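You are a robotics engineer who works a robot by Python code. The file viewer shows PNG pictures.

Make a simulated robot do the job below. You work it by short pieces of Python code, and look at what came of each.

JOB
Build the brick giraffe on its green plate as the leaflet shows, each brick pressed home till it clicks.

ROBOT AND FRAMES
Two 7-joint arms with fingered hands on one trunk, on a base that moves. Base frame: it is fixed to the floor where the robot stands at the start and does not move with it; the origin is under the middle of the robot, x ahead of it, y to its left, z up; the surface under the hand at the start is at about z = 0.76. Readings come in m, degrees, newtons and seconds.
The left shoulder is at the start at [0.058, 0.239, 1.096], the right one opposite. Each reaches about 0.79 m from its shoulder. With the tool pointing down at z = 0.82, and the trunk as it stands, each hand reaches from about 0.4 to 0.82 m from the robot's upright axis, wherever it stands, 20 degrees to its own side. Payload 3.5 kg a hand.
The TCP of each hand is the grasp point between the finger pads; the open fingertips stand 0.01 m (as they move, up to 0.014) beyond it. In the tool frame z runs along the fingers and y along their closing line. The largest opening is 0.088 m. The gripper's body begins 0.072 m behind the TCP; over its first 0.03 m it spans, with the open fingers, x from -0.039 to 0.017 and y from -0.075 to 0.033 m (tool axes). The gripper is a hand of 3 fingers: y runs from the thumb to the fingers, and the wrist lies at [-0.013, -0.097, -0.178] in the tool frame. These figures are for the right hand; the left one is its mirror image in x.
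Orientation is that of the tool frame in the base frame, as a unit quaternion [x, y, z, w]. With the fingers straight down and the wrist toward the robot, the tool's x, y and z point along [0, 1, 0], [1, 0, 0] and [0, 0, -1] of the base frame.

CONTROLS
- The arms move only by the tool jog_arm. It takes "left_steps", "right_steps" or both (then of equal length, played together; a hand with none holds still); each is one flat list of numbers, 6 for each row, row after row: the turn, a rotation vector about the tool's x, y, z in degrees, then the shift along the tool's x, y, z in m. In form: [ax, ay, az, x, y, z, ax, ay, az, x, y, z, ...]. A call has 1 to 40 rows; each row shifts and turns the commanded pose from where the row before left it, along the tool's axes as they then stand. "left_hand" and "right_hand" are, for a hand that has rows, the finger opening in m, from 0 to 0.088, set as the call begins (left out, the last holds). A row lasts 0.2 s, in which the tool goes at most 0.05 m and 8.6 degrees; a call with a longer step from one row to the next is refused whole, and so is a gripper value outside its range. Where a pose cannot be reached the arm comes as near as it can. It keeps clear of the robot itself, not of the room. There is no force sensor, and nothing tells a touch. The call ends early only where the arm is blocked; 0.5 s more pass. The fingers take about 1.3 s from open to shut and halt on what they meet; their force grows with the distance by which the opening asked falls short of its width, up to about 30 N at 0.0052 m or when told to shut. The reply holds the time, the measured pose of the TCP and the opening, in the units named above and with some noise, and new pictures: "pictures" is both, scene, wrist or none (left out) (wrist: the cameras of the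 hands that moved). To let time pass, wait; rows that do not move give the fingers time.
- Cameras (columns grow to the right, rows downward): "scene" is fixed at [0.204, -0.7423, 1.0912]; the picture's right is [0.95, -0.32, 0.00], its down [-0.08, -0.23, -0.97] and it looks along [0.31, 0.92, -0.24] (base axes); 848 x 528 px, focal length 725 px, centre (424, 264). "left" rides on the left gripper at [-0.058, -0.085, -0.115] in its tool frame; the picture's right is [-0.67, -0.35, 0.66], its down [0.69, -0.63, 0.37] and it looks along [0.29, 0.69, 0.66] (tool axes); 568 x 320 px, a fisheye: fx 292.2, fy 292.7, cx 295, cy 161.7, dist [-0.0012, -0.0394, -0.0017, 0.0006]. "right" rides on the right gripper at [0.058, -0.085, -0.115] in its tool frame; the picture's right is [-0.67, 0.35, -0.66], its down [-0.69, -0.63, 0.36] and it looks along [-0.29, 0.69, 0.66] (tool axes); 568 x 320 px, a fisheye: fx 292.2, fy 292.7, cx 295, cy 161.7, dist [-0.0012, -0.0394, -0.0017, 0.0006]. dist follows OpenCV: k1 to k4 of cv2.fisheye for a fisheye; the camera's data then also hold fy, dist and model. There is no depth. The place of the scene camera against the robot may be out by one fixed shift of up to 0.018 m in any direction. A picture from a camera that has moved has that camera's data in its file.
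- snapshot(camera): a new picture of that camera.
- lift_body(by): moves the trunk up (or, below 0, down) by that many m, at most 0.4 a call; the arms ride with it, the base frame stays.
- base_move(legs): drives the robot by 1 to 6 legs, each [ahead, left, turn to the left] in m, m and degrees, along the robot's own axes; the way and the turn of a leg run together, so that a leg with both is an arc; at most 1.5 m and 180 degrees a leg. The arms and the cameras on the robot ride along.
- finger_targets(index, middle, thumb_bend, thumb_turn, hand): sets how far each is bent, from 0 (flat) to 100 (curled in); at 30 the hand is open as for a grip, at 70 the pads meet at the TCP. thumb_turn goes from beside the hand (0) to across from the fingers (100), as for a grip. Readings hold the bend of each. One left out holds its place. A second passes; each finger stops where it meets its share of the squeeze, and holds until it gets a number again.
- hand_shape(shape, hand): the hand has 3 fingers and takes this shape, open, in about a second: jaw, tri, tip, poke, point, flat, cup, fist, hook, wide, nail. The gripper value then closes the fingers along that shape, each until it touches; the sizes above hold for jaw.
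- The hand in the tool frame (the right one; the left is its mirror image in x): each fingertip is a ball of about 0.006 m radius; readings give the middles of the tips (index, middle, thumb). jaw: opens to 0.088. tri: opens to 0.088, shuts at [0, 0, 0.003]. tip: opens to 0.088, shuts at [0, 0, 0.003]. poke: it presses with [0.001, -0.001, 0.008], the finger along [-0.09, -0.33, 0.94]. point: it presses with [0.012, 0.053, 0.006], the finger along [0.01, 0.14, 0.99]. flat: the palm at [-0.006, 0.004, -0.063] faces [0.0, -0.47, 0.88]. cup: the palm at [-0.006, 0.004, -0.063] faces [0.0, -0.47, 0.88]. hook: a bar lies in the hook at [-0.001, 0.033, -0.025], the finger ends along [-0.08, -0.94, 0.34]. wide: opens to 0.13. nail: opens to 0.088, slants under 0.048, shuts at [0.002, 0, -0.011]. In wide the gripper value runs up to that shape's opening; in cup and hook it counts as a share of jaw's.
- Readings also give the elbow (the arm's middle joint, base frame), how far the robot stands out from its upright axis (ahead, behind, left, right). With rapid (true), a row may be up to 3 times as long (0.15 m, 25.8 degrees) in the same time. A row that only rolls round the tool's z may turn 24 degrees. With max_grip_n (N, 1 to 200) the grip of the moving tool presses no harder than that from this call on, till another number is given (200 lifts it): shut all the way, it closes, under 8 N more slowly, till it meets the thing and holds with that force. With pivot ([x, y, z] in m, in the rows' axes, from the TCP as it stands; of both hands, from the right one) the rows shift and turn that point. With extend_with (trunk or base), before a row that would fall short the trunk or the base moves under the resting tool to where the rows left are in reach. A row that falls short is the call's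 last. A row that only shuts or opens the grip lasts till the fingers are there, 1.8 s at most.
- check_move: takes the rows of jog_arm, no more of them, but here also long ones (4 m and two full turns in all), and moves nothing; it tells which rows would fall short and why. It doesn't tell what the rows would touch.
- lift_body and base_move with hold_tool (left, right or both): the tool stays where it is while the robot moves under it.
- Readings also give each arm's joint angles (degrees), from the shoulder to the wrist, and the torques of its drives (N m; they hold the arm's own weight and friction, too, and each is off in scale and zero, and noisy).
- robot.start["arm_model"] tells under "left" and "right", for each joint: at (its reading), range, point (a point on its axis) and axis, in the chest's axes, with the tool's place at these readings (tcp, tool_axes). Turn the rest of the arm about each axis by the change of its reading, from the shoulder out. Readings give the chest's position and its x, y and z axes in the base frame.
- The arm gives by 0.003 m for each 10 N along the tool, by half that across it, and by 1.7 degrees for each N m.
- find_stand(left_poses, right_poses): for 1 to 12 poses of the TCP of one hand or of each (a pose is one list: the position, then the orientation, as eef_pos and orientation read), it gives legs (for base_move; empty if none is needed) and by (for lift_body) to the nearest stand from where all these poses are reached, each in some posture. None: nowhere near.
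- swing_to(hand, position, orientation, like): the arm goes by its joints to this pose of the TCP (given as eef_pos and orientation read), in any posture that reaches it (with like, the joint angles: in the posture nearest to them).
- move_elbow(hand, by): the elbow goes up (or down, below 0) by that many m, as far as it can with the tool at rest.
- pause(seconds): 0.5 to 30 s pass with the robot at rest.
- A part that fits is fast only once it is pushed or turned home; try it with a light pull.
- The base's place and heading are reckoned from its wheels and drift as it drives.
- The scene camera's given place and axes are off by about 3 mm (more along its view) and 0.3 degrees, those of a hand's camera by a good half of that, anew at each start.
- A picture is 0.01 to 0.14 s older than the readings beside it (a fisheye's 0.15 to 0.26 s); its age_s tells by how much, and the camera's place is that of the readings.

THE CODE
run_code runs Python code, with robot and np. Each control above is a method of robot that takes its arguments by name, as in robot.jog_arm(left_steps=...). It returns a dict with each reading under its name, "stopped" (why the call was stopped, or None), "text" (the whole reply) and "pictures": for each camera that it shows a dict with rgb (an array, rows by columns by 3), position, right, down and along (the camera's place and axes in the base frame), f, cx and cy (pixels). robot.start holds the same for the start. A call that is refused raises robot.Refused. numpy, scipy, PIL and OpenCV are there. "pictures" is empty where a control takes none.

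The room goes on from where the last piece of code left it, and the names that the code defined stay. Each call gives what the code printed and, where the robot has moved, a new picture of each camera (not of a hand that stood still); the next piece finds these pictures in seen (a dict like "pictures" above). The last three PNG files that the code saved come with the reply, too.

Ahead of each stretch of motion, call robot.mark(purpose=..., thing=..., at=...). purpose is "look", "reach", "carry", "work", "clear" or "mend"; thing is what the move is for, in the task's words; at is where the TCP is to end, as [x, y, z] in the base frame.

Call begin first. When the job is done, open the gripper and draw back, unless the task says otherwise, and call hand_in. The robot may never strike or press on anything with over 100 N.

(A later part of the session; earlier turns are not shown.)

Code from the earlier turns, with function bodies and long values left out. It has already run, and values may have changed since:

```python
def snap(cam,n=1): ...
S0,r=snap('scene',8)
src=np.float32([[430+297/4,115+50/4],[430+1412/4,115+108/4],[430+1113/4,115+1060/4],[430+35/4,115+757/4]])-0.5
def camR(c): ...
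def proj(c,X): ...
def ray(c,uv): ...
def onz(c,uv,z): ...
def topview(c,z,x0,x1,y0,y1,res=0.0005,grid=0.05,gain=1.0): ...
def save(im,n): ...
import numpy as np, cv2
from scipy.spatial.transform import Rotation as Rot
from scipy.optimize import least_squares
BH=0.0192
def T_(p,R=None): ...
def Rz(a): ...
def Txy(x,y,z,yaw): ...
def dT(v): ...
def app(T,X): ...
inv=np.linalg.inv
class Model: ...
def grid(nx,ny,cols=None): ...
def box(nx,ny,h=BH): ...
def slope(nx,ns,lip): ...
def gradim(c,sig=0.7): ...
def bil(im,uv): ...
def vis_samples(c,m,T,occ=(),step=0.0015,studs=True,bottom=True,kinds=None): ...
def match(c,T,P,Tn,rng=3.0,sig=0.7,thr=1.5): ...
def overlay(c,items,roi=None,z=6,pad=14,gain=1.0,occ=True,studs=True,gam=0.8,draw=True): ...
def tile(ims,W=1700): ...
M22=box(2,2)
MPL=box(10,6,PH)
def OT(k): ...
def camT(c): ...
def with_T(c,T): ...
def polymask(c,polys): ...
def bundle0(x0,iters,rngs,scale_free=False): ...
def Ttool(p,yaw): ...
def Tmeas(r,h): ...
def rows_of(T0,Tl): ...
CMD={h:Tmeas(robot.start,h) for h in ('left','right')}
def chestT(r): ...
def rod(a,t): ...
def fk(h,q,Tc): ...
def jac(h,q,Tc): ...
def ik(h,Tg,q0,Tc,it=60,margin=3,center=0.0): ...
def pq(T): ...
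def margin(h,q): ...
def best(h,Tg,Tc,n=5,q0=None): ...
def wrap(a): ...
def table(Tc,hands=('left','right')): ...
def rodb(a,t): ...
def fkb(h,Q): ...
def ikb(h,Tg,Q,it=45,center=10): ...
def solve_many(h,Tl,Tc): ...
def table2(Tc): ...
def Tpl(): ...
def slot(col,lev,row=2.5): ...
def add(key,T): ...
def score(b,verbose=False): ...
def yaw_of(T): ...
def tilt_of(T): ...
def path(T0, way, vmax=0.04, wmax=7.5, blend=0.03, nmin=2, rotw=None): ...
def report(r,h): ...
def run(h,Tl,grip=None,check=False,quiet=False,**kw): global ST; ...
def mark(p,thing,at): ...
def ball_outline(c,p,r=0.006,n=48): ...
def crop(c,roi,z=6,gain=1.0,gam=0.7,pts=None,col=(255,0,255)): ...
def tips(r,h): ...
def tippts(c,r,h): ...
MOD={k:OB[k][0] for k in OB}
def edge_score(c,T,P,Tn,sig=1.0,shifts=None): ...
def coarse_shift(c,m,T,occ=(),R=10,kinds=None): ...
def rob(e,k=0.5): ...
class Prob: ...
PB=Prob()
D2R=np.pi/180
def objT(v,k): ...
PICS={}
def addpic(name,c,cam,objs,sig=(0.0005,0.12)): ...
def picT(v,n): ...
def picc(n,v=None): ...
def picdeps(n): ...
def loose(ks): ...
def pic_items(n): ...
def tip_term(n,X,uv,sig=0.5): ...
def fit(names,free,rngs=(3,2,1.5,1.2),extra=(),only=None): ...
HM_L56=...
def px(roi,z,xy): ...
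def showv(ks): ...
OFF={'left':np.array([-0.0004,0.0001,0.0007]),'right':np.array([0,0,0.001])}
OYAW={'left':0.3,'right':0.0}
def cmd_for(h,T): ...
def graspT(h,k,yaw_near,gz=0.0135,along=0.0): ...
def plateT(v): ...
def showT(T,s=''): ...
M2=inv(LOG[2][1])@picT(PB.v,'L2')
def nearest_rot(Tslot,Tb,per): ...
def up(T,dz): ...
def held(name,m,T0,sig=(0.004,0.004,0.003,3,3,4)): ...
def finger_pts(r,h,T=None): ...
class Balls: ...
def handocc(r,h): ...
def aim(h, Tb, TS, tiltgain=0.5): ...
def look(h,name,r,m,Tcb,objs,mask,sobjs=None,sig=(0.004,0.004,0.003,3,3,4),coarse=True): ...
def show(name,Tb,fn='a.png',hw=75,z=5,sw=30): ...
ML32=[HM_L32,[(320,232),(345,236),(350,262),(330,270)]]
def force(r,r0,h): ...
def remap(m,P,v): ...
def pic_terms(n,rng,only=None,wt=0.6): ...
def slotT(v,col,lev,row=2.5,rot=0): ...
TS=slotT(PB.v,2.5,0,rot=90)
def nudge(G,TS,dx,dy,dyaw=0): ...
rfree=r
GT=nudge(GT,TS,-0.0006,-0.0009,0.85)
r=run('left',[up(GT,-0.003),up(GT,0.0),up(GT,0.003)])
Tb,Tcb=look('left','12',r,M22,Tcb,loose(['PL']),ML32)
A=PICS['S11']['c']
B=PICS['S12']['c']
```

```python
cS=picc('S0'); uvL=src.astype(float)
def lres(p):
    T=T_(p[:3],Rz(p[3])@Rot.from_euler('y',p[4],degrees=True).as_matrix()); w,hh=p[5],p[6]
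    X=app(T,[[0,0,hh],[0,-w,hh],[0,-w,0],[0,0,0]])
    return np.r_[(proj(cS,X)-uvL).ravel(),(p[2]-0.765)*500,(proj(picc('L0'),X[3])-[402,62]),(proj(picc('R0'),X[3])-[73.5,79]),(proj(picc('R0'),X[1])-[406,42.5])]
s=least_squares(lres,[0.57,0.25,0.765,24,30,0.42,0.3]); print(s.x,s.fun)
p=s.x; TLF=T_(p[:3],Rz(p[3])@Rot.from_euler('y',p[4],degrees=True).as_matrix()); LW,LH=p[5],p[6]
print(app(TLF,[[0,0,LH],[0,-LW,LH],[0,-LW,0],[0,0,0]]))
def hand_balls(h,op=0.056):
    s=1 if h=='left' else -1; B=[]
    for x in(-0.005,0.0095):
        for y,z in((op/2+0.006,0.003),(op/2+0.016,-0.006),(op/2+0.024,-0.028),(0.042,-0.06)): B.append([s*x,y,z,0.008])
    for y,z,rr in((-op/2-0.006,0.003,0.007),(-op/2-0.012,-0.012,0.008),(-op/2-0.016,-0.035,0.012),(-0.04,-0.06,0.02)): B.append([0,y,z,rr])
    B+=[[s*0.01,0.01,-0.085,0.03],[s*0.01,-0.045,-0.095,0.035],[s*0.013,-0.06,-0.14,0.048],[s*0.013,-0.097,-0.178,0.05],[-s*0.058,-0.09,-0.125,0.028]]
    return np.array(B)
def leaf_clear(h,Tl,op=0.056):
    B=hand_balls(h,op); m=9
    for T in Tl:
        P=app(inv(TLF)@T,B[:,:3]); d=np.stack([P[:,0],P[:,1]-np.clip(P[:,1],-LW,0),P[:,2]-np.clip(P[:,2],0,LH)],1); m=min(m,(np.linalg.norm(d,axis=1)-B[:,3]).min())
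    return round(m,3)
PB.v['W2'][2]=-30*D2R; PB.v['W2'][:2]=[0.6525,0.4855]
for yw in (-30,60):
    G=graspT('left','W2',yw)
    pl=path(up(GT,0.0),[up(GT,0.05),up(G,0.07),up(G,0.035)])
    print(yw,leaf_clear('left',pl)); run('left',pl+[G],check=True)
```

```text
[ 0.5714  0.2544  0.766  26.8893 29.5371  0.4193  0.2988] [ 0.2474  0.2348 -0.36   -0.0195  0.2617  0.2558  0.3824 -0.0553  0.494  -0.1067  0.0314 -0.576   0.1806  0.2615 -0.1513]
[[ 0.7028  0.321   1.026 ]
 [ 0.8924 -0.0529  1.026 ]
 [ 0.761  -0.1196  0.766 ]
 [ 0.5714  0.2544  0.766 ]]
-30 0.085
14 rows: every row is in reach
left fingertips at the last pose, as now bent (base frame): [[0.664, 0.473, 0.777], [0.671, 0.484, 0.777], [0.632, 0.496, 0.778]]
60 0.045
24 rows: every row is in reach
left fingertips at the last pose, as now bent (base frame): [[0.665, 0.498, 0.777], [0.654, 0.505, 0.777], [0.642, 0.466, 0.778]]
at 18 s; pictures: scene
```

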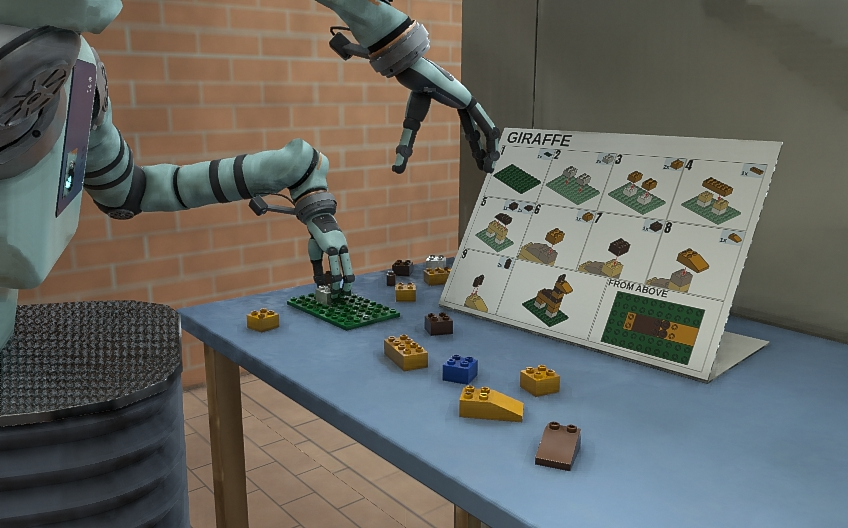

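```python
mark('clear','white 2x2 brick',up(GT,0.05))
r=run('left',[up(GT,0.0)],quiet=True)
G=graspT('left','W2',-30)
mark('reach','second white 2x2 brick',G)
pl=[CMD['left']]*2+path(CMD['left'],[up(GT,0.05),up(G,0.07),up(G,0.035)],blend=0.025)
r=run('left',pl,grip=0.056)
def look_pick(h,name,k,others,mask,R=10):
    C,_=snap(h,5); C['mask']=polymask(C,mask); n='C'+name
    addpic(n,C,h,loose([k]+others),sig=(0.0012,0.12))
    sh,sc=coarse_shift(picc(n),MOD[k],objT(PB.v,k),R=R); print('shift',sh)
    X=app(objT(PB.v,k),[[0,0,BH]]); PB.solve([tip_term(n,X,proj(picc(n),X)+sh,0.05)],[k],3)
    fit([n],[k],(4,3,3,2,2,1.5),only=[k]); showv([k]); return n
n=look_pick('left','13','W2',[],[HM_L56])
c=picc(n); save(overlay(c,[(MOD[k],objT(PB.v,k)) for k in ['W2','Y6','Bb','Ra','Yb']],roi=(150,0,568,320),z=4),'a.png')
```

```text
left t=22.8 stopped=None pos=[0.6526 0.4842 0.8145] yaw=-30.00 tilt=[-0.02  0.26] meas-cmd=[ 0.6 -0.4  1.9]mm grip=0.0563
   q [60.8, 52.1, -9.9, 34.2, 98.5, -81.9, -31.4] elbow [0.3084, 0.4259, 1.003] tq [12.19, 11.03, 2.85, 3.88, 0.24, 0.34, 0.03]
shift [4.5 2. ]
W2 [0.6495 0.4856] -30.33
at 23 s; pictures: scene, left, a.png
```

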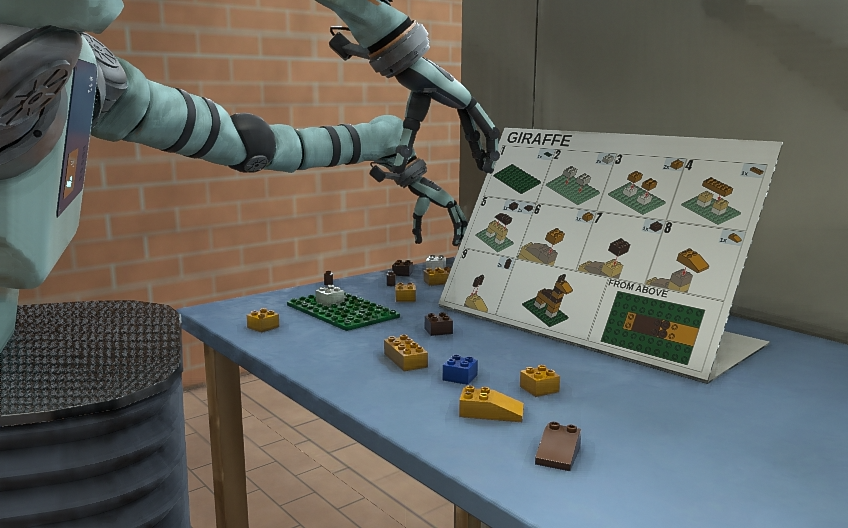

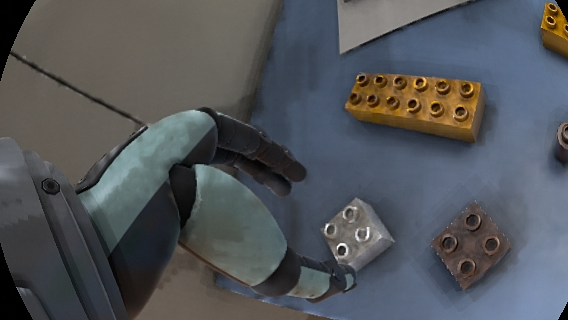

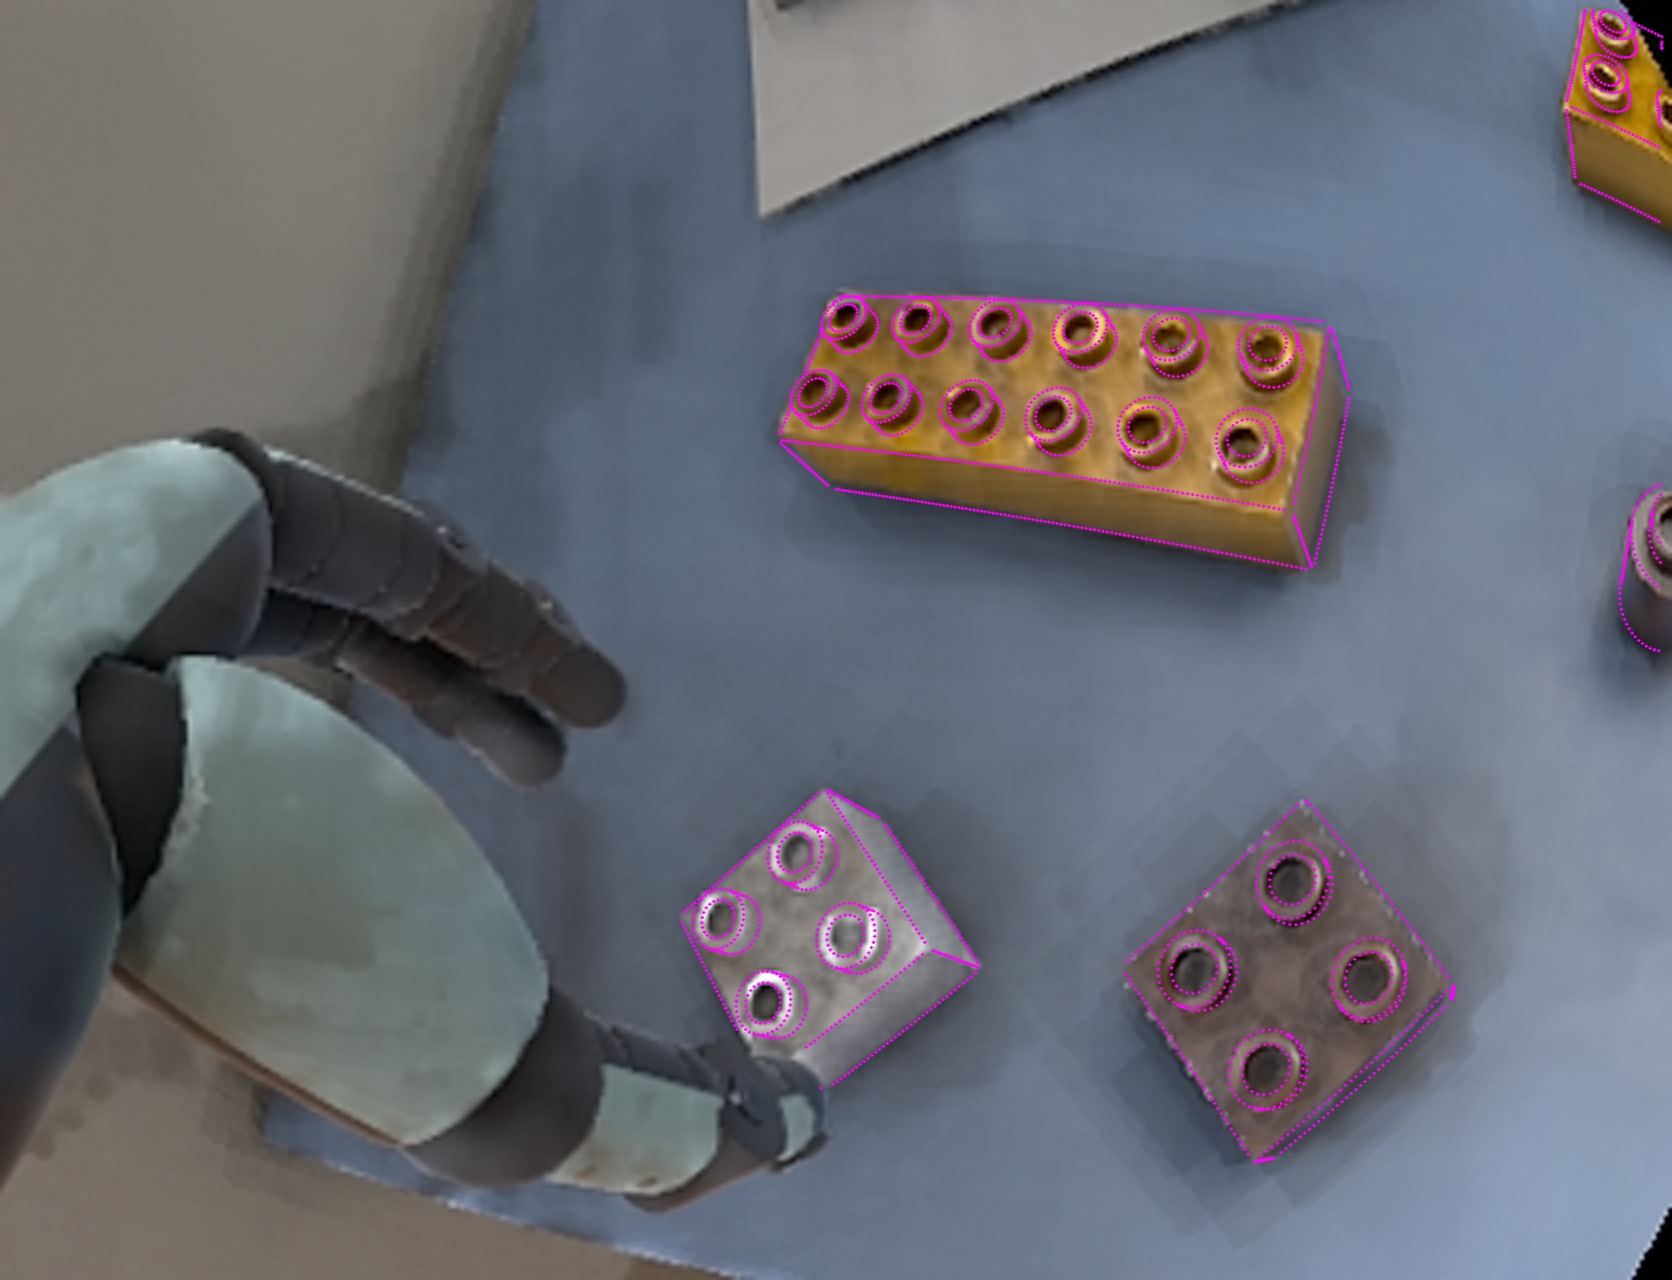

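```python
fit([n],['p'+n,'W2'],(2,1.5,1.2)); PICS[n]['objs'].update(loose(['Y6','Bb'])); fit([n,'S0','L0'],['p'+n,'W2','Y6','Bb'],(2,1.5,1.2),only=['W2','Y6','Bb']); showv(['p'+n,'W2','Y6','Bb'])
OFF['left']=np.array([0.0,-0.0003,0.0015]); OYAW['left']=0.0
def pick(h,G,N=12):
    Gc=cmd_for(h,G)
    r=run(h,path(CMD[h],[up(Gc,0.02),Gc],vmax=0.015,blend=0.008),quiet=True)
    r=run(h,[CMD[h]],grip=0.0,max_grip_n=N); print(r[h+'_fingertips']); return r
G=graspT('left','W2',-30)
r=pick('left',G)
Tgb=inv(CMD['left'])@objT(PB.v,'W2')@T_([0,0,0]); Tgb[1,3]=-0.002
showT(Tgb)
def onplate(m,col,lev,row=2.5,rot=0): return (m,lambda v:slotT(v,col,lev,row,rot)@T_([0,0,DZ]),['PL','zt'])
DZ=0.0007
BUILT={'W1':onplate(M22,2.5,0)}
TS=nearest_rot(slotT(PB.v,6.5,0),Ttool([0,0,0],-69)@Tgb,90); GT=TS@inv(Tgb)
mark('carry','second white 2x2 brick',GT)
pl=path(CMD['left'],[up(CMD['left'],0.06),up(GT,0.06),up(GT,0.010)],vmax=0.04,blend=0.025); print(leaf_clear('left',pl))
r=run('left',pl); rfree=r; print(r['left_fingertips'])
Tcb=inv(M2)@Tgb
def world(extra=()): o=loose(['PL']+list(extra)); o.update(BUILT); return o
Tb,Tcb=look('left','14',r,M22,Tcb,world(['Ya','X4','XB']),ML32,sobjs=world()); showT(inv(TS)@Tb,'brick in slot frame'); show('14',Tb)
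```

```text
pC13 [-0.12 -0.1  -0.66] [-0.04  0.04  0.01]
W2 [0.6492 0.4857] -30.37
Y6 [0.6455 0.3911] -1.49
Bb [0.5788 0.4672] -29.11
left t=26.6 stopped=None pos=[0.6492 0.4858 0.779 ] yaw=-30.00 tilt=[-0.02  0.26] meas-cmd=[0.5 0.7 2.9]mm grip=0.0277
   q [59.6, 49.7, -9.3, 30.1, 97.3, -77.7, -37.2] elbow [0.3084, 0.4209, 0.9929] tq [12.37, 10.51, 2.74, 3.84, 0.32, 0.26, 0.01]
[[-0.005, 0.017, 0.0031], [0.0098, 0.0169, 0.0025], [-0.0002, -0.0235, 0.002]]
 [ 0.74 -2.   15.  ] [127.28 127.28   0.  ]
0.056
left t=30.4 stopped=None pos=[0.4382 0.2472 0.7947] yaw=-68.32 tilt=[-0.09 -0.13] meas-cmd=[ 0.4 -0.7  3.2]mm grip=0.0242
   q [22.4, 56.1, -11.1, 114.9, 105.3, -86.5, -10.0] elbow [0.1626, 0.4769, 0.919] tq [7.45, 7.94, 5.01, 2.65, 0.25, 0.27, 0.09]
[[-0.0054, 0.0172, 0.0033], [0.0088, 0.017, 0.004], [-0.0008, -0.0222, 0.0031]]
pC14 [ 1.37 -0.82  0.24] [ 0.16  0.01 -0.04]
h14 [-1.37 -1.82 -1.13] [-1.24 -0.31  3.27]
sd [0.42 0.22 0.41]
brick in slot frame [-0.81 -1.5  10.13] [-1.19 -0.47  3.3 ]
at 30 s; pictures: scene, left, a.png
```

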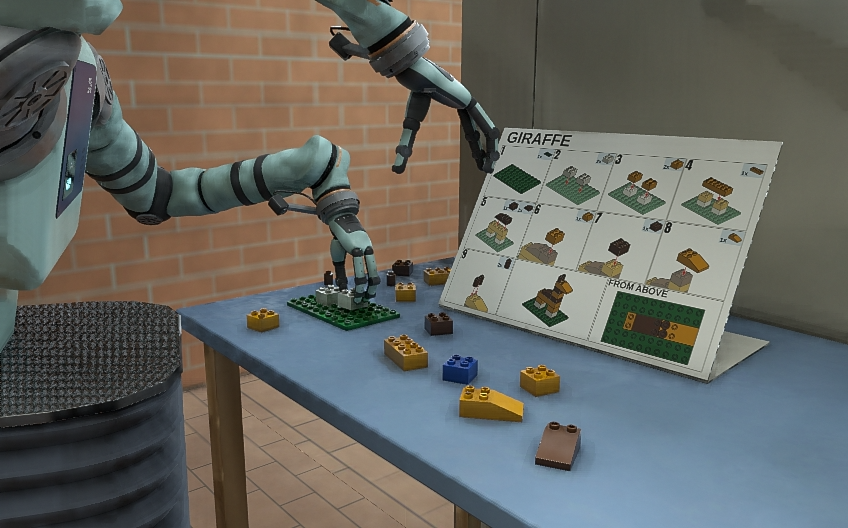

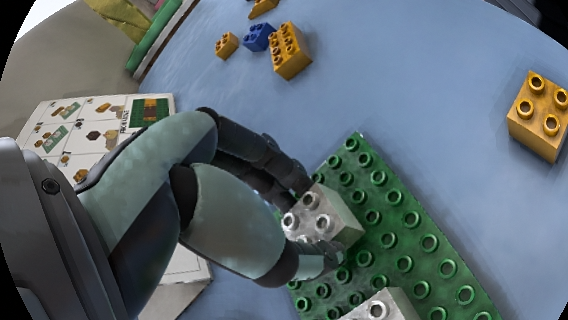

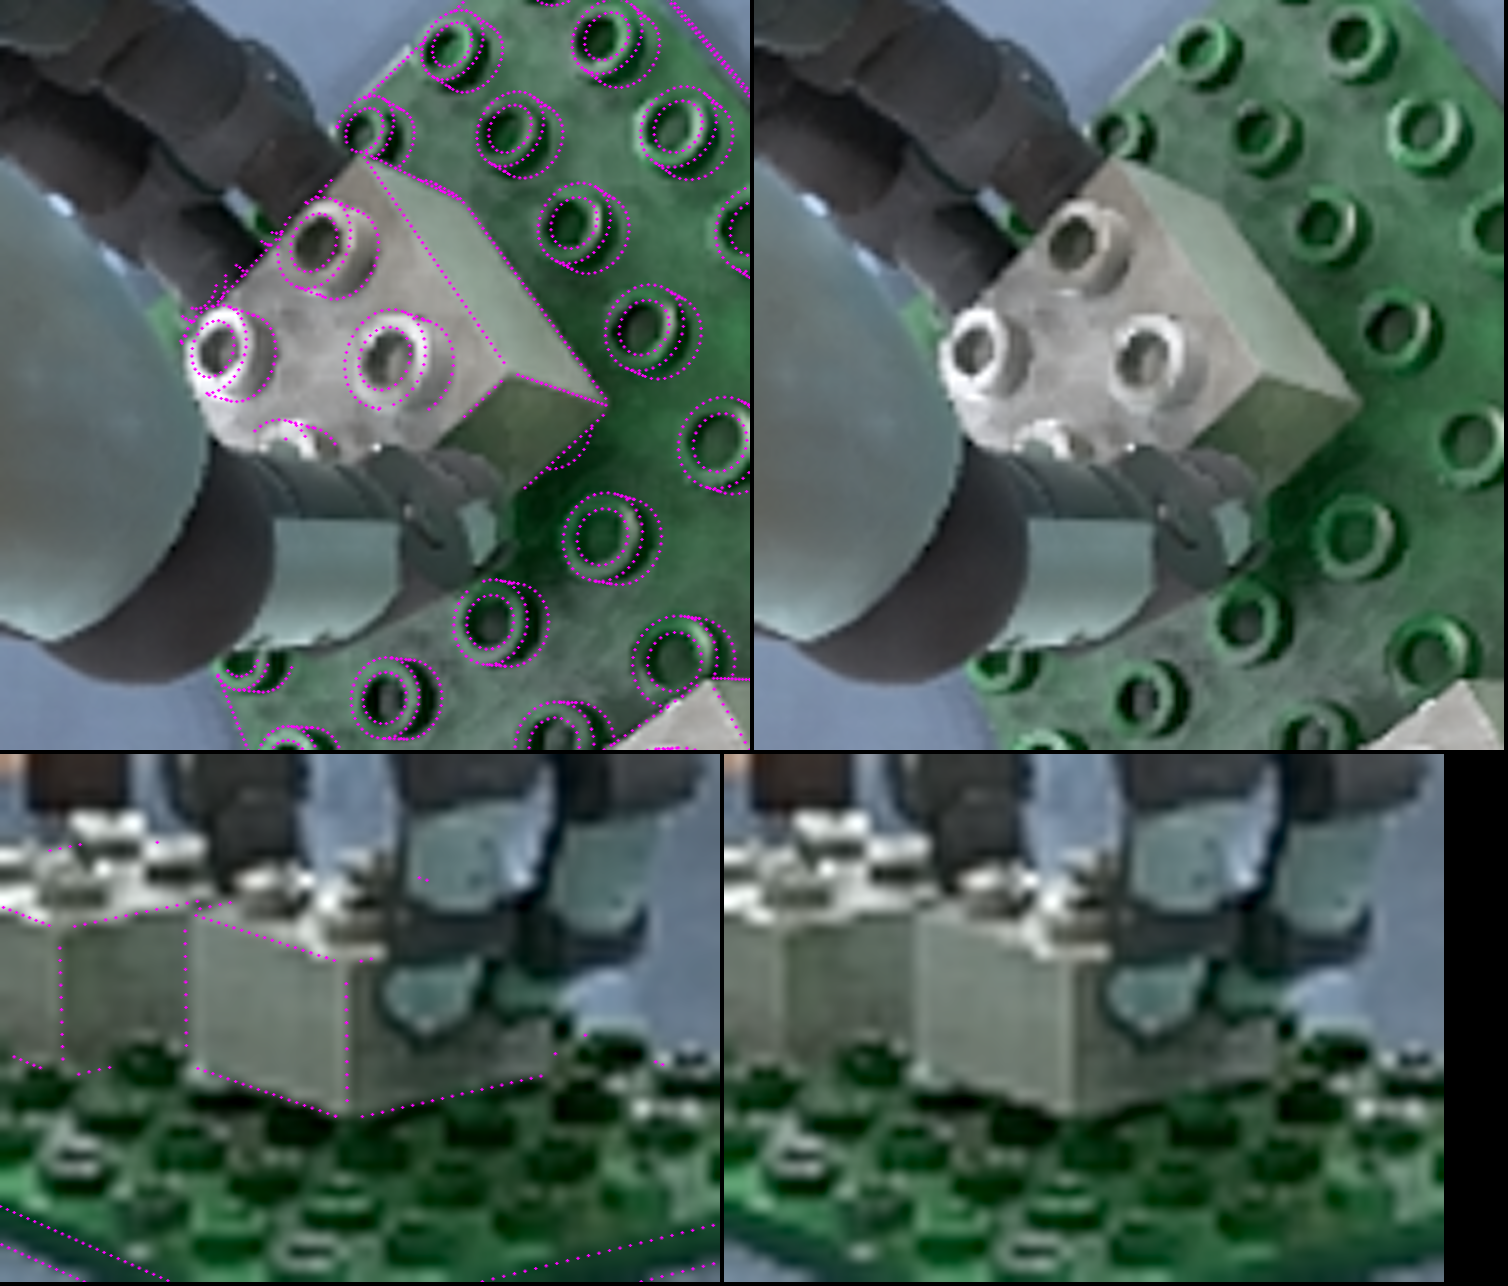

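```python
def look(h,name,r,m,Tcb,objs,mask,sobjs=None,sig=(0.004,0.004,0.003,3,3,4),coarse=True,plate=True):
    C,_=snap(h,5); S,_=snap('scene',2); C['mask']=polymask(C,mask); S['mask']=S0['mask']
    o=dict(objs); addpic('C'+name,C,h,o,sig=(0.0012,0.12)); T0=picT(PB.v,'C'+name)@Tcb
    o['H']=held('h'+name,m,T0,sig)
    so=dict(sobjs or {}); so['H']=o['H']; so['F']=handocc(r,h); addpic('S'+name,S,'scene',so)
    fit(['C'+name],['pC'+name,'h'+name],(4,3,3,2) if coarse else (2,2))
    PB.add('PL',PB.v['PL'],[0.0015,0.0015,1*D2R])
    fit(['C'+name,'S'+name],['pC'+name,'h'+name]+(['PL'] if plate else []),(2,1.5,1.2,1.2))
    showv(['pC'+name,'h'+name,'PL'])
    Tb=T0@dT(PB.v['h'+name]); return Tb,inv(picT(PB.v,'C'+name))@Tb
def relook(name):
    PB.add('PL',PB.v['PL'],[0.0015,0.0015,1*D2R]); fit(['C'+name,'S'+name],['pC'+name,'h'+name,'PL'],(2,1.5,1.2,1.2)); showv(['pC'+name,'h'+name,'PL'])
    Tb=PICS['C'+name]['objs']['H'][1](PB.v); return Tb,inv(picT(PB.v,'C'+name))@Tb
def seat(Tb,col,lev,row=2.5,per=90): return nearest_rot(slotT(PB.v,col,lev,row)@T_([0,0,DZ]),Tb,per)
def err(Tb,TS):
    E=inv(TS)@Tb; R=plateT(PB.v)[:3,:3]; d=R.T@(Tb[:3,3]-TS[:3,3]); w=R.T@Rot.from_matrix(Tb[:3,:3]@TS[:3,:3].T).as_rotvec(); print('ERR plate axes (to head, away, up) mm',(d*1000).round(2),'deg',(w/D2R).round(2)); return d,w/D2R
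Tb,Tcb=relook('14'); TS=seat(Tb,6.5,0); err(Tb,TS)
GT=aim('left',Tb,TS)
r=run('left',[up(GT,0.008),up(GT,0.0065),up(GT,0.0058)]); rfree=r; print(r['left_fingertips'])
Tb,Tcb=look('left','15',r,M22,Tcb,world(['Ya','X4','XB']),ML32,sobjs=world()); TS=seat(Tb,6.5,0); err(Tb,TS); show('15',Tb)
```

```text
pC14 [ 1.3  -1.3   0.53] [ 0.11  0.02 -0.02]
h14 [-1.05 -1.97 -1.03] [-1.2  -0.25  3.31]
PL [0.4265 0.279 ] -67.97
ERR plate axes (to head, away, up) mm [-1.18 -2.13  9.53] deg [-1.15 -0.41  2.61]
left t=31.0 stopped=None pos=[0.4395 0.2471 0.7905] yaw=-71.11 tilt=[0.53 0.32] meas-cmd=[-0.5 -0.3  2.8]mm grip=0.0242
   q [23.2, 55.7, -11.9, 113.8, 105.9, -87.2, -13.0] elbow [0.1677, 0.4756, 0.9199] tq [6.65, 8.32, 5.31, 3.05, 0.21, 0.34, 0.06]
[[-0.0054, 0.0172, 0.0033], [0.0088, 0.017, 0.004], [-0.0008, -0.0222, 0.0031]]
pC15 [-0.95 -2.5  -0.19] [ 0.01  0.05 -0.18]
h15 [ 2.06 -1.29  0.85] [-0.2   0.09  0.14]
PL [0.4261 0.2788] -67.74
ERR plate axes (to head, away, up) mm [0.06 0.66 6.57] deg [-0.4  -0.04 -0.02]
at 31 s; pictures: scene, left, a.png
```

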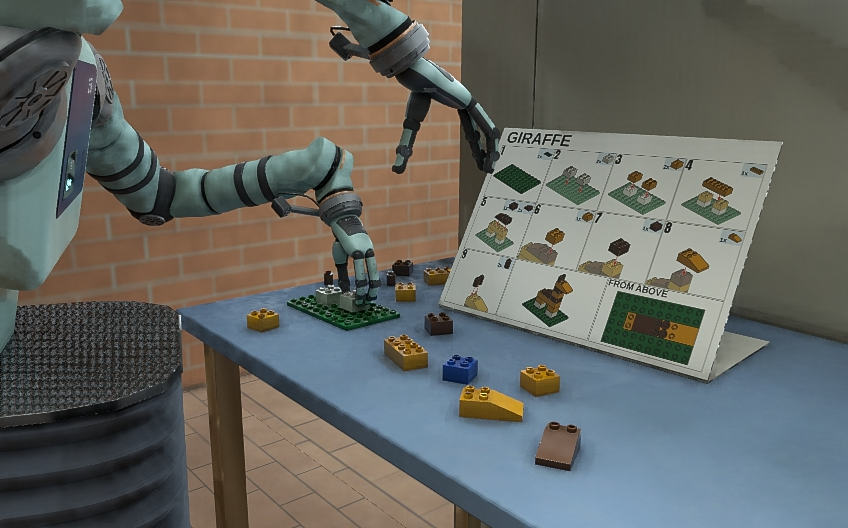

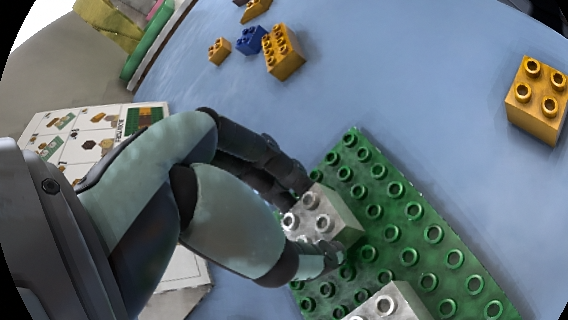

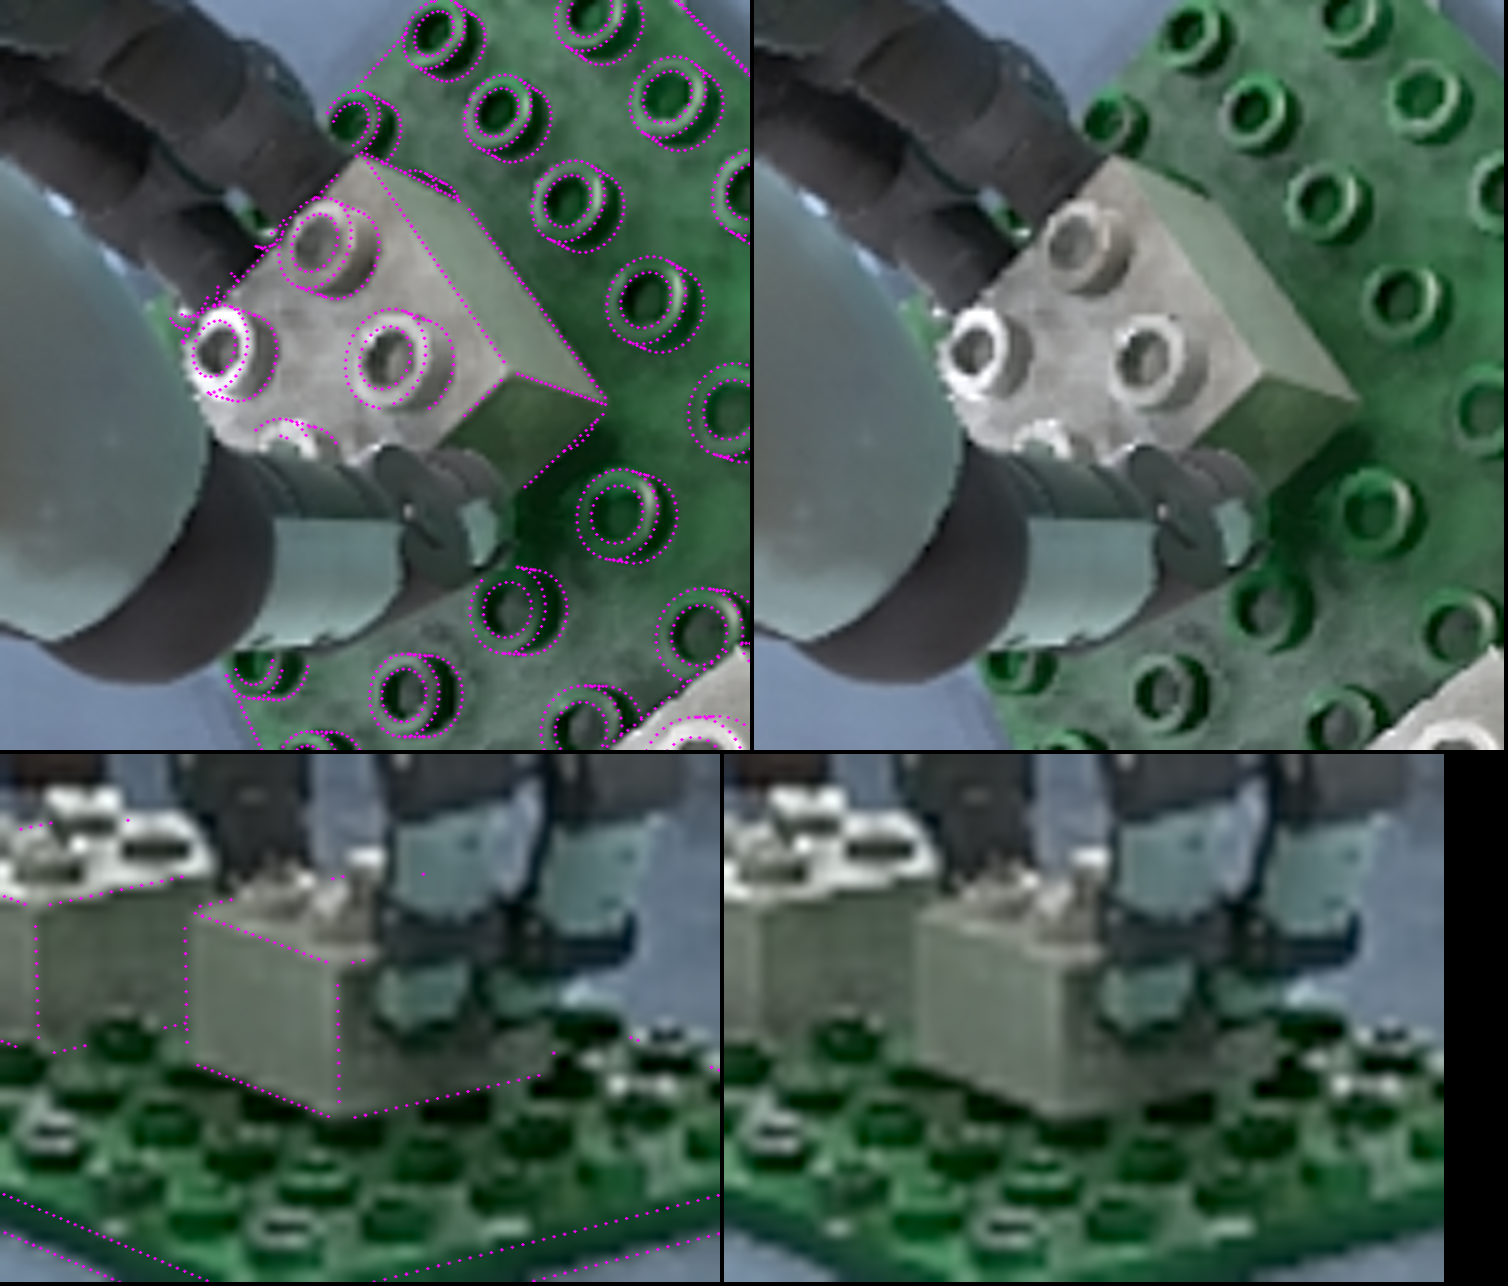

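```python
GT=aim('left',Tb,TS)
mark('work','second white 2x2 brick',GT)
r=run('left',[up(GT,0.006),up(GT,0.0045),up(GT,0.003),up(GT,0.0015)]); print(force(r,rfree,'left'))
Tb,Tcb=look('left','16',r,M22,Tcb,world(['Ya','X4','XB']),ML32,sobjs=world()); TS=seat(Tb,6.5,0); d,w=err(Tb,TS); nm='16'
if np.hypot(d[0],d[1])<0.0005 and d[2]<0.0044:
    r=run('left',[up(GT,z) for z in (-0.001,-0.0035,-0.006,-0.008)]); print(force(r,rfree,'left'),r['left_fingertips']); nm='17'
    Tb,Tcb=look('left',nm,r,M22,Tcb,world(['Ya','X4','XB']),ML32,sobjs=world()); TS=seat(Tb,6.5,0); d,w=err(Tb,TS)
show(nm,Tb)
```

```text
left t=32.0 stopped=None pos=[0.4386 0.247  0.787 ] yaw=-70.89 tilt=[0.77 0.25] meas-cmd=[-0.7 -0.2  4.3]mm grip=0.0244
   q [22.9, 55.3, -12.0, 113.5, 105.5, -86.9, -13.5] elbow [0.1644, 0.4755, 0.9202] tq [5.82, 7.38, 3.3, 1.92, -0.02, 0.06, -0.05]
[-3.0639  2.5031  7.0478]
pC16 [-0.72 -0.93 -0.58] [ 0.01  0.05 -0.11]
h16 [ 0.05 -0.49  1.87] [ 0.64 -0.18  0.14]
PL [0.4261 0.2795] -67.65
ERR plate axes (to head, away, up) mm [-0.12 -0.23  3.63] deg [ 0.36 -0.17 -0.02]
left t=33.1 stopped=None pos=[0.4382 0.2467 0.7815] yaw=-71.00 tilt=[1.   0.28] meas-cmd=[-1.1 -0.5  8.3]mm grip=0.0257
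   q [22.6, 54.7, -12.3, 112.9, 104.6, -86.5, -14.3] elbow [0.164, 0.4725, 0.9134] tq [2.01, 6.81, -0.13, 0.25, -0.55, -0.88, -0.05]
[-1.8724  2.812  17.4442] [[-0.0059, 0.0161, 0.0036], [0.0083, 0.0159, 0.0026], [-0.0011, -0.0227, 0.0027]]
pC17 [ 0.05 -0.85 -0.84] [ 0.03  0.08 -0.04]
h17 [-0.63 -0.99  2.12] [-0.51  0.06 -0.26]
PL [0.426  0.2795] -67.68
ERR plate axes (to head, away, up) mm [ 0.2  -0.09 -0.1 ] deg [ 0.13 -0.17 -0.19]
at 33 s; pictures: scene, left, a.png
```

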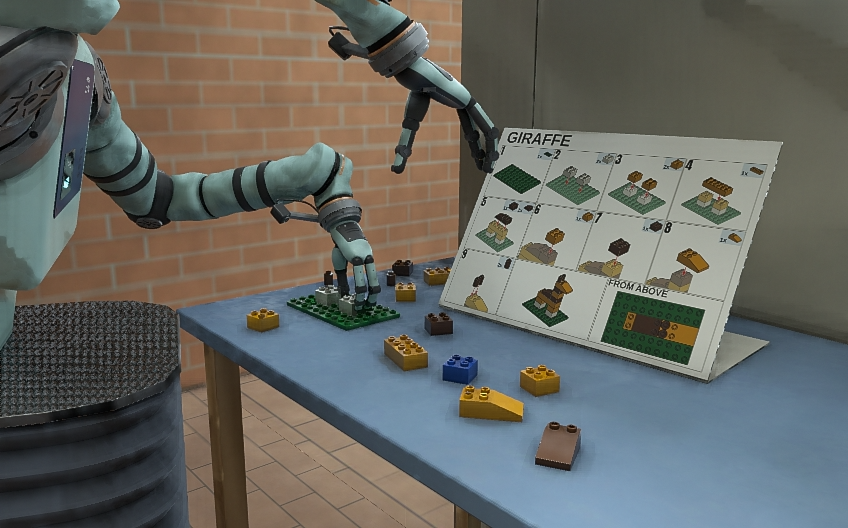

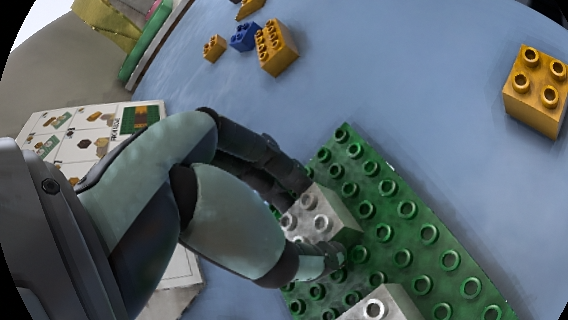

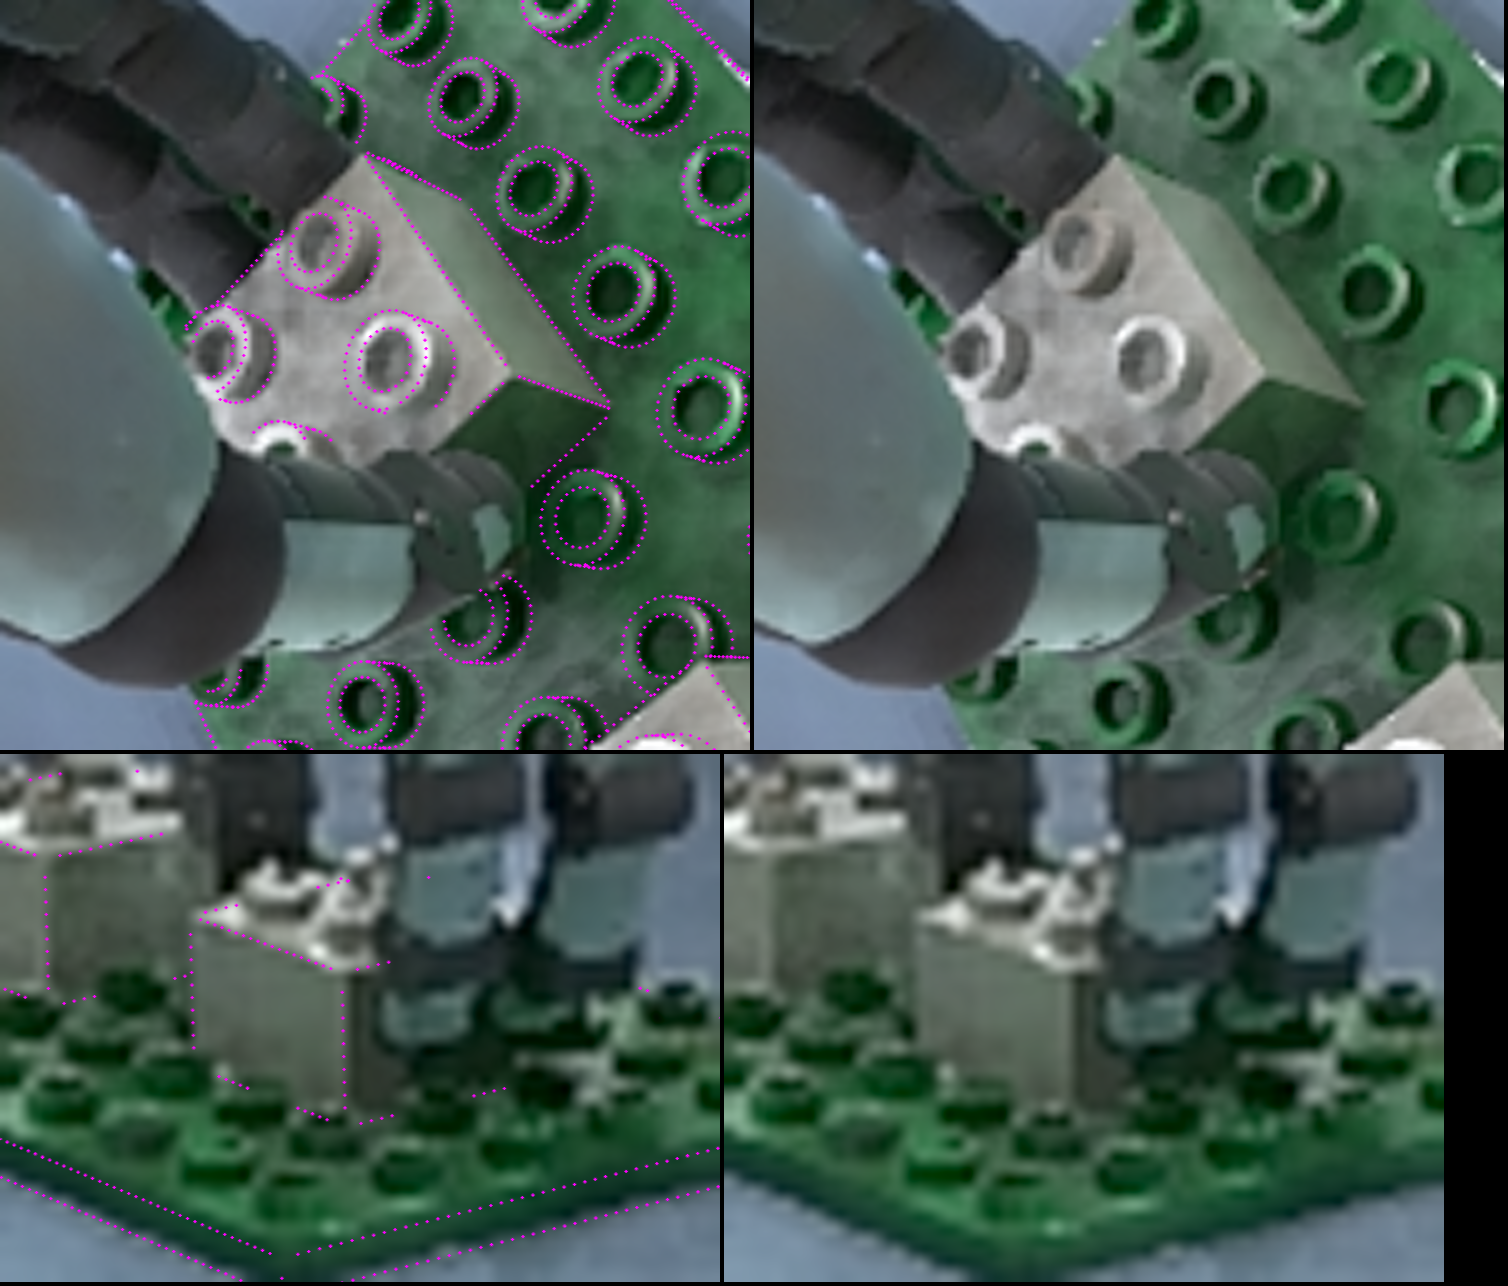

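```python
def plate_lift(name,Sref=None):
    # height of the plate in the scene picture, and held brick against plate in the hand picture
    PB.add('lift',np.zeros(6),[0.001,0.001,0.01,0.03,0.03,0.005]); T0=plateT(PB.v)
    p=PICS['S'+name]; keep=p['objs']; p['objs']={'PL':(MPL,lambda v:T0@dT(v['lift']),['lift']),'F':keep['F'],**{k:(m,f,[]) for k,(m,f,d) in keep.items() if k not in('PL','F')}}
    fit(['S'+name],['lift'],(3,2,1.5,1.2),only=['PL']); p['objs']=keep; showv(['lift'])
def pull(h,name,m,Tcb,GT,z0,z1,col,lev,mask,row=2.5,per=90):
    r=run(h,[up(GT,z0-0.003),up(GT,z0),up(GT,z1)],quiet=True); print('force',force(r,rfree,h))
    C,_=snap(h,5); S,_=snap('scene',2); C['mask']=polymask(C,mask); S['mask']=S0['mask']
    o=world(); addpic('C'+name,C,h,o,sig=(0.003,0.7)); T0=picT(PB.v,'C'+name)@Tcb; o['H']=held('h'+name,m,T0,(0.004,0.004,0.004,1.5,1.5,2))
    so=world(); so['F']=handocc(r,h); so['H']=o['H']; addpic('S'+name,S,'scene',so)
    fit(['C'+name],['pC'+name,'h'+name],(4,3,3,2,1.5,1.2,1.2)); Tb=T0@dT(PB.v['h'+name]); err(Tb,seat(Tb,col,lev,row,per)); plate_lift(name); return Tb
mark('work','second white 2x2 brick (light pull)',up(GT,0.002))
Tb=pull('left','18',M22,Tcb,GT,-0.0015,0.002,6.5,0,ML32)
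plate_lift('17')
G=graspT('left','Ya',-148)
pl=[up(GT,-0.001)]*2+path(up(GT,-0.001),[up(GT,0.055),up(G,0.06),up(G,0.035)],blend=0.025)
run('left',pl+[G],check=True)
save(np.vstack([crop(PICS['S17']['c'],(280,275,410,335),10),crop(PICS['S18']['c'],(280,275,410,335),10)]),'b.png')
```

```text
force [ 0.4476 -0.7173 -1.3749]
ERR plate axes (to head, away, up) mm [-0.42 -0.2   0.15] deg [0.05 0.45 0.15]
lift [0.07 0.1  1.41] [-0.32 -0.33  0.04]
lift [-0.02 -0.    0.13] [-0.18  0.11  0.01]
19 rows: every row is in reach
left fingertips at the last pose, as now bent (base frame): [[0.289, 0.234, 0.776], [0.297, 0.223, 0.776], [0.324, 0.251, 0.776]]
at 34 s; pictures: scene, left, b.png
```

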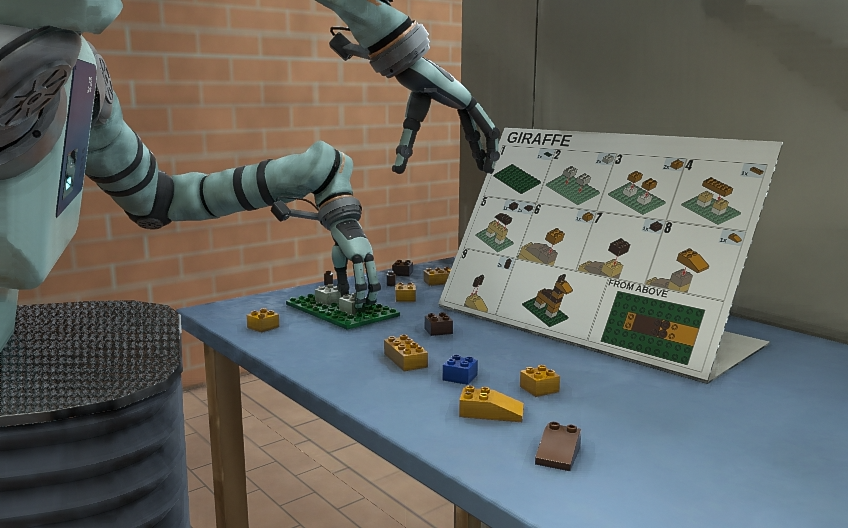

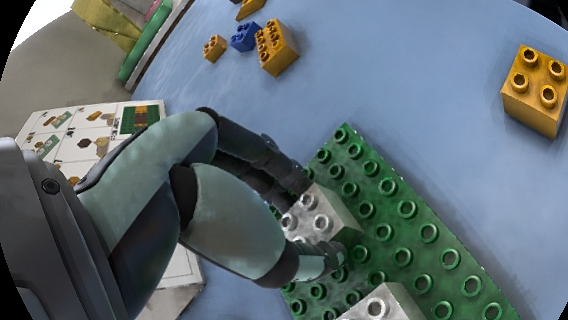

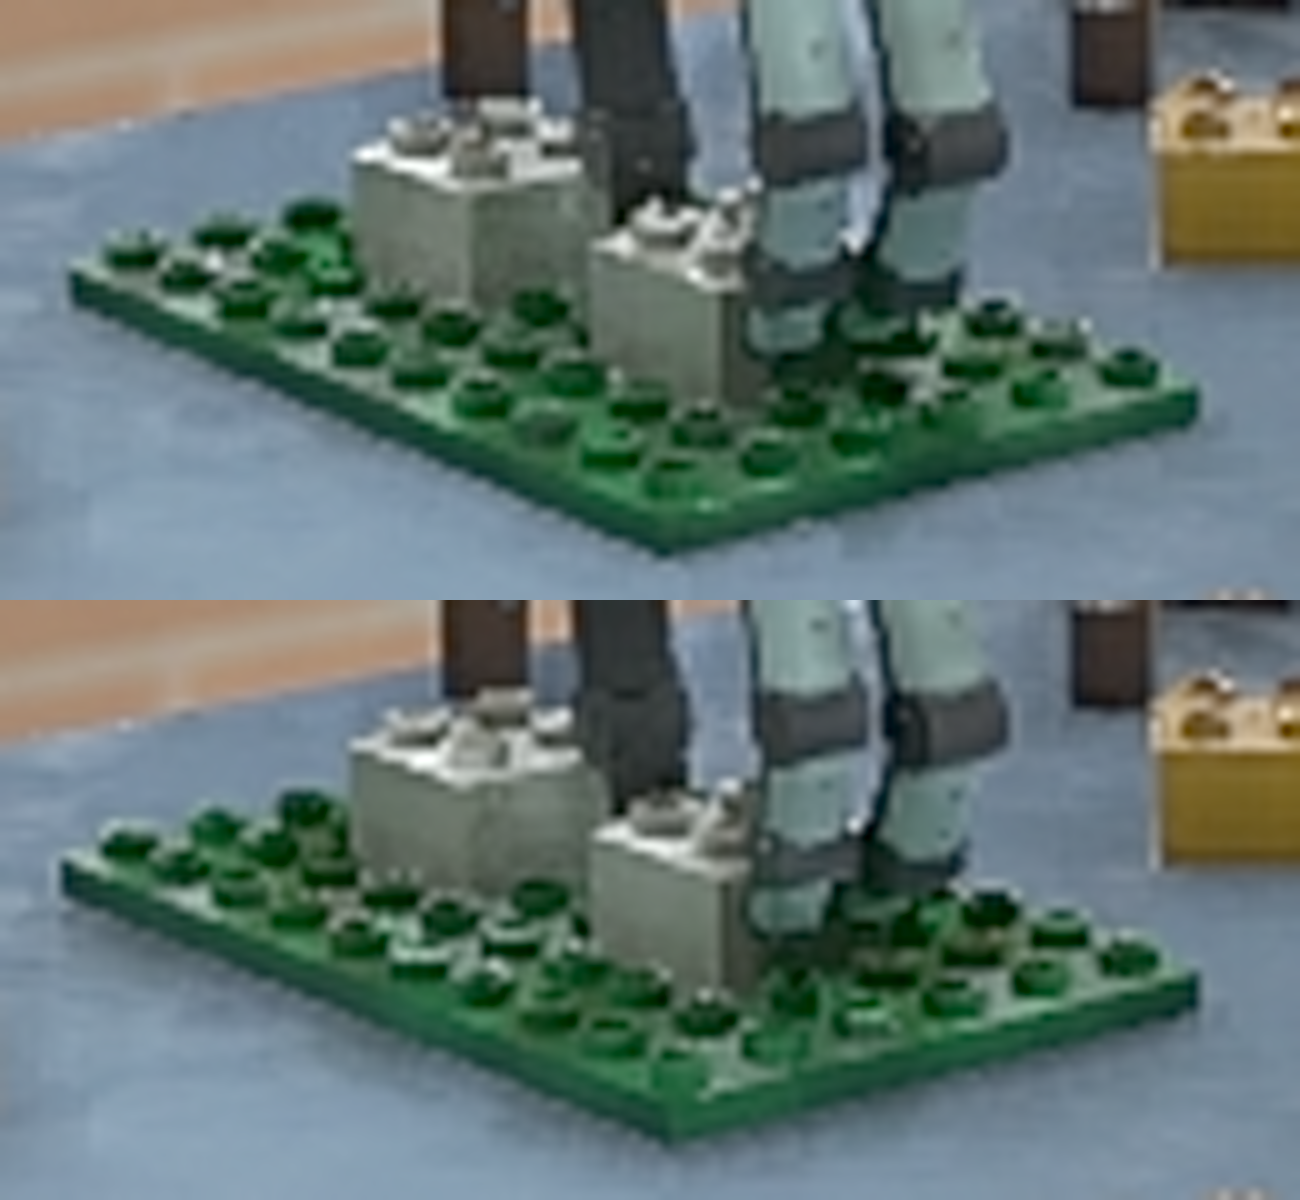

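```python
BUILT['W2']=onplate(M22,6.5,0)
fit(['C14','C15','C16','C17','C10','C11'],['Ya'],(2,1.5,1.2),only=['Ya']); showv(['Ya'])
OFF['left']=np.array([-0.0002,-0.0003,0.0018])
def release_and_go(h,GT,z0,thing,nxt,way,op=0.048,rise=0.05,last=None,vmax=0.04):
    mark('clear',thing,up(GT,rise)); run(h,[up(GT,z0)],quiet=True)
    if nxt: mark('reach',nxt,way[-1])
    pl=[CMD[h]]*2+path(CMD[h],[up(GT,rise)]+way,blend=0.02,vmax=vmax)
    c=leaf_clear(h,pl,op); print('leaflet clearance',c); assert c>0.008
    return run(h,pl,grip=op)
def close(h,N=12):
    r=run(h,[CMD[h]],grip=0.0,max_grip_n=N); print(r[h+'_fingertips']); return r
G=graspT('left','Ya',-148); Gc=cmd_for('left',G)
r=release_and_go('left',GT,-0.001,'second white 2x2 brick','yellow 2x2 brick',[up(Gc,0.065),up(Gc,0.02)],rise=0.055)
ML48=[HM_L56]+ML32
n=look_pick('left','19','Ya',[],ML48,R=5)
save(overlay(picc(n),[(MOD[k],objT(PB.v,k)) for k in ['Ya']],roi=(200,100,450,320),z=5),'a.png')
```

```text
Ya [0.3057 0.2384] 31.38
leaflet clearance 0.111
left t=39.8 stopped=None pos=[0.3054 0.2397 0.7968] yaw=-148.25 tilt=[-0.06 -0.1 ] meas-cmd=[0.  0.1 1. ]mm grip=0.0491
   q [30.7, 61.9, -27.7, 123.2, 144.7, -125.0, -47.1] elbow [0.1912, 0.4862, 0.9517] tq [6.97, 8.05, 5.22, 2.71, 0.26, 0.26, -0.01]
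shift [1. 3.]
Ya [0.3073 0.2386] 32.02
at 40 s; pictures: scene, left, a.png
```

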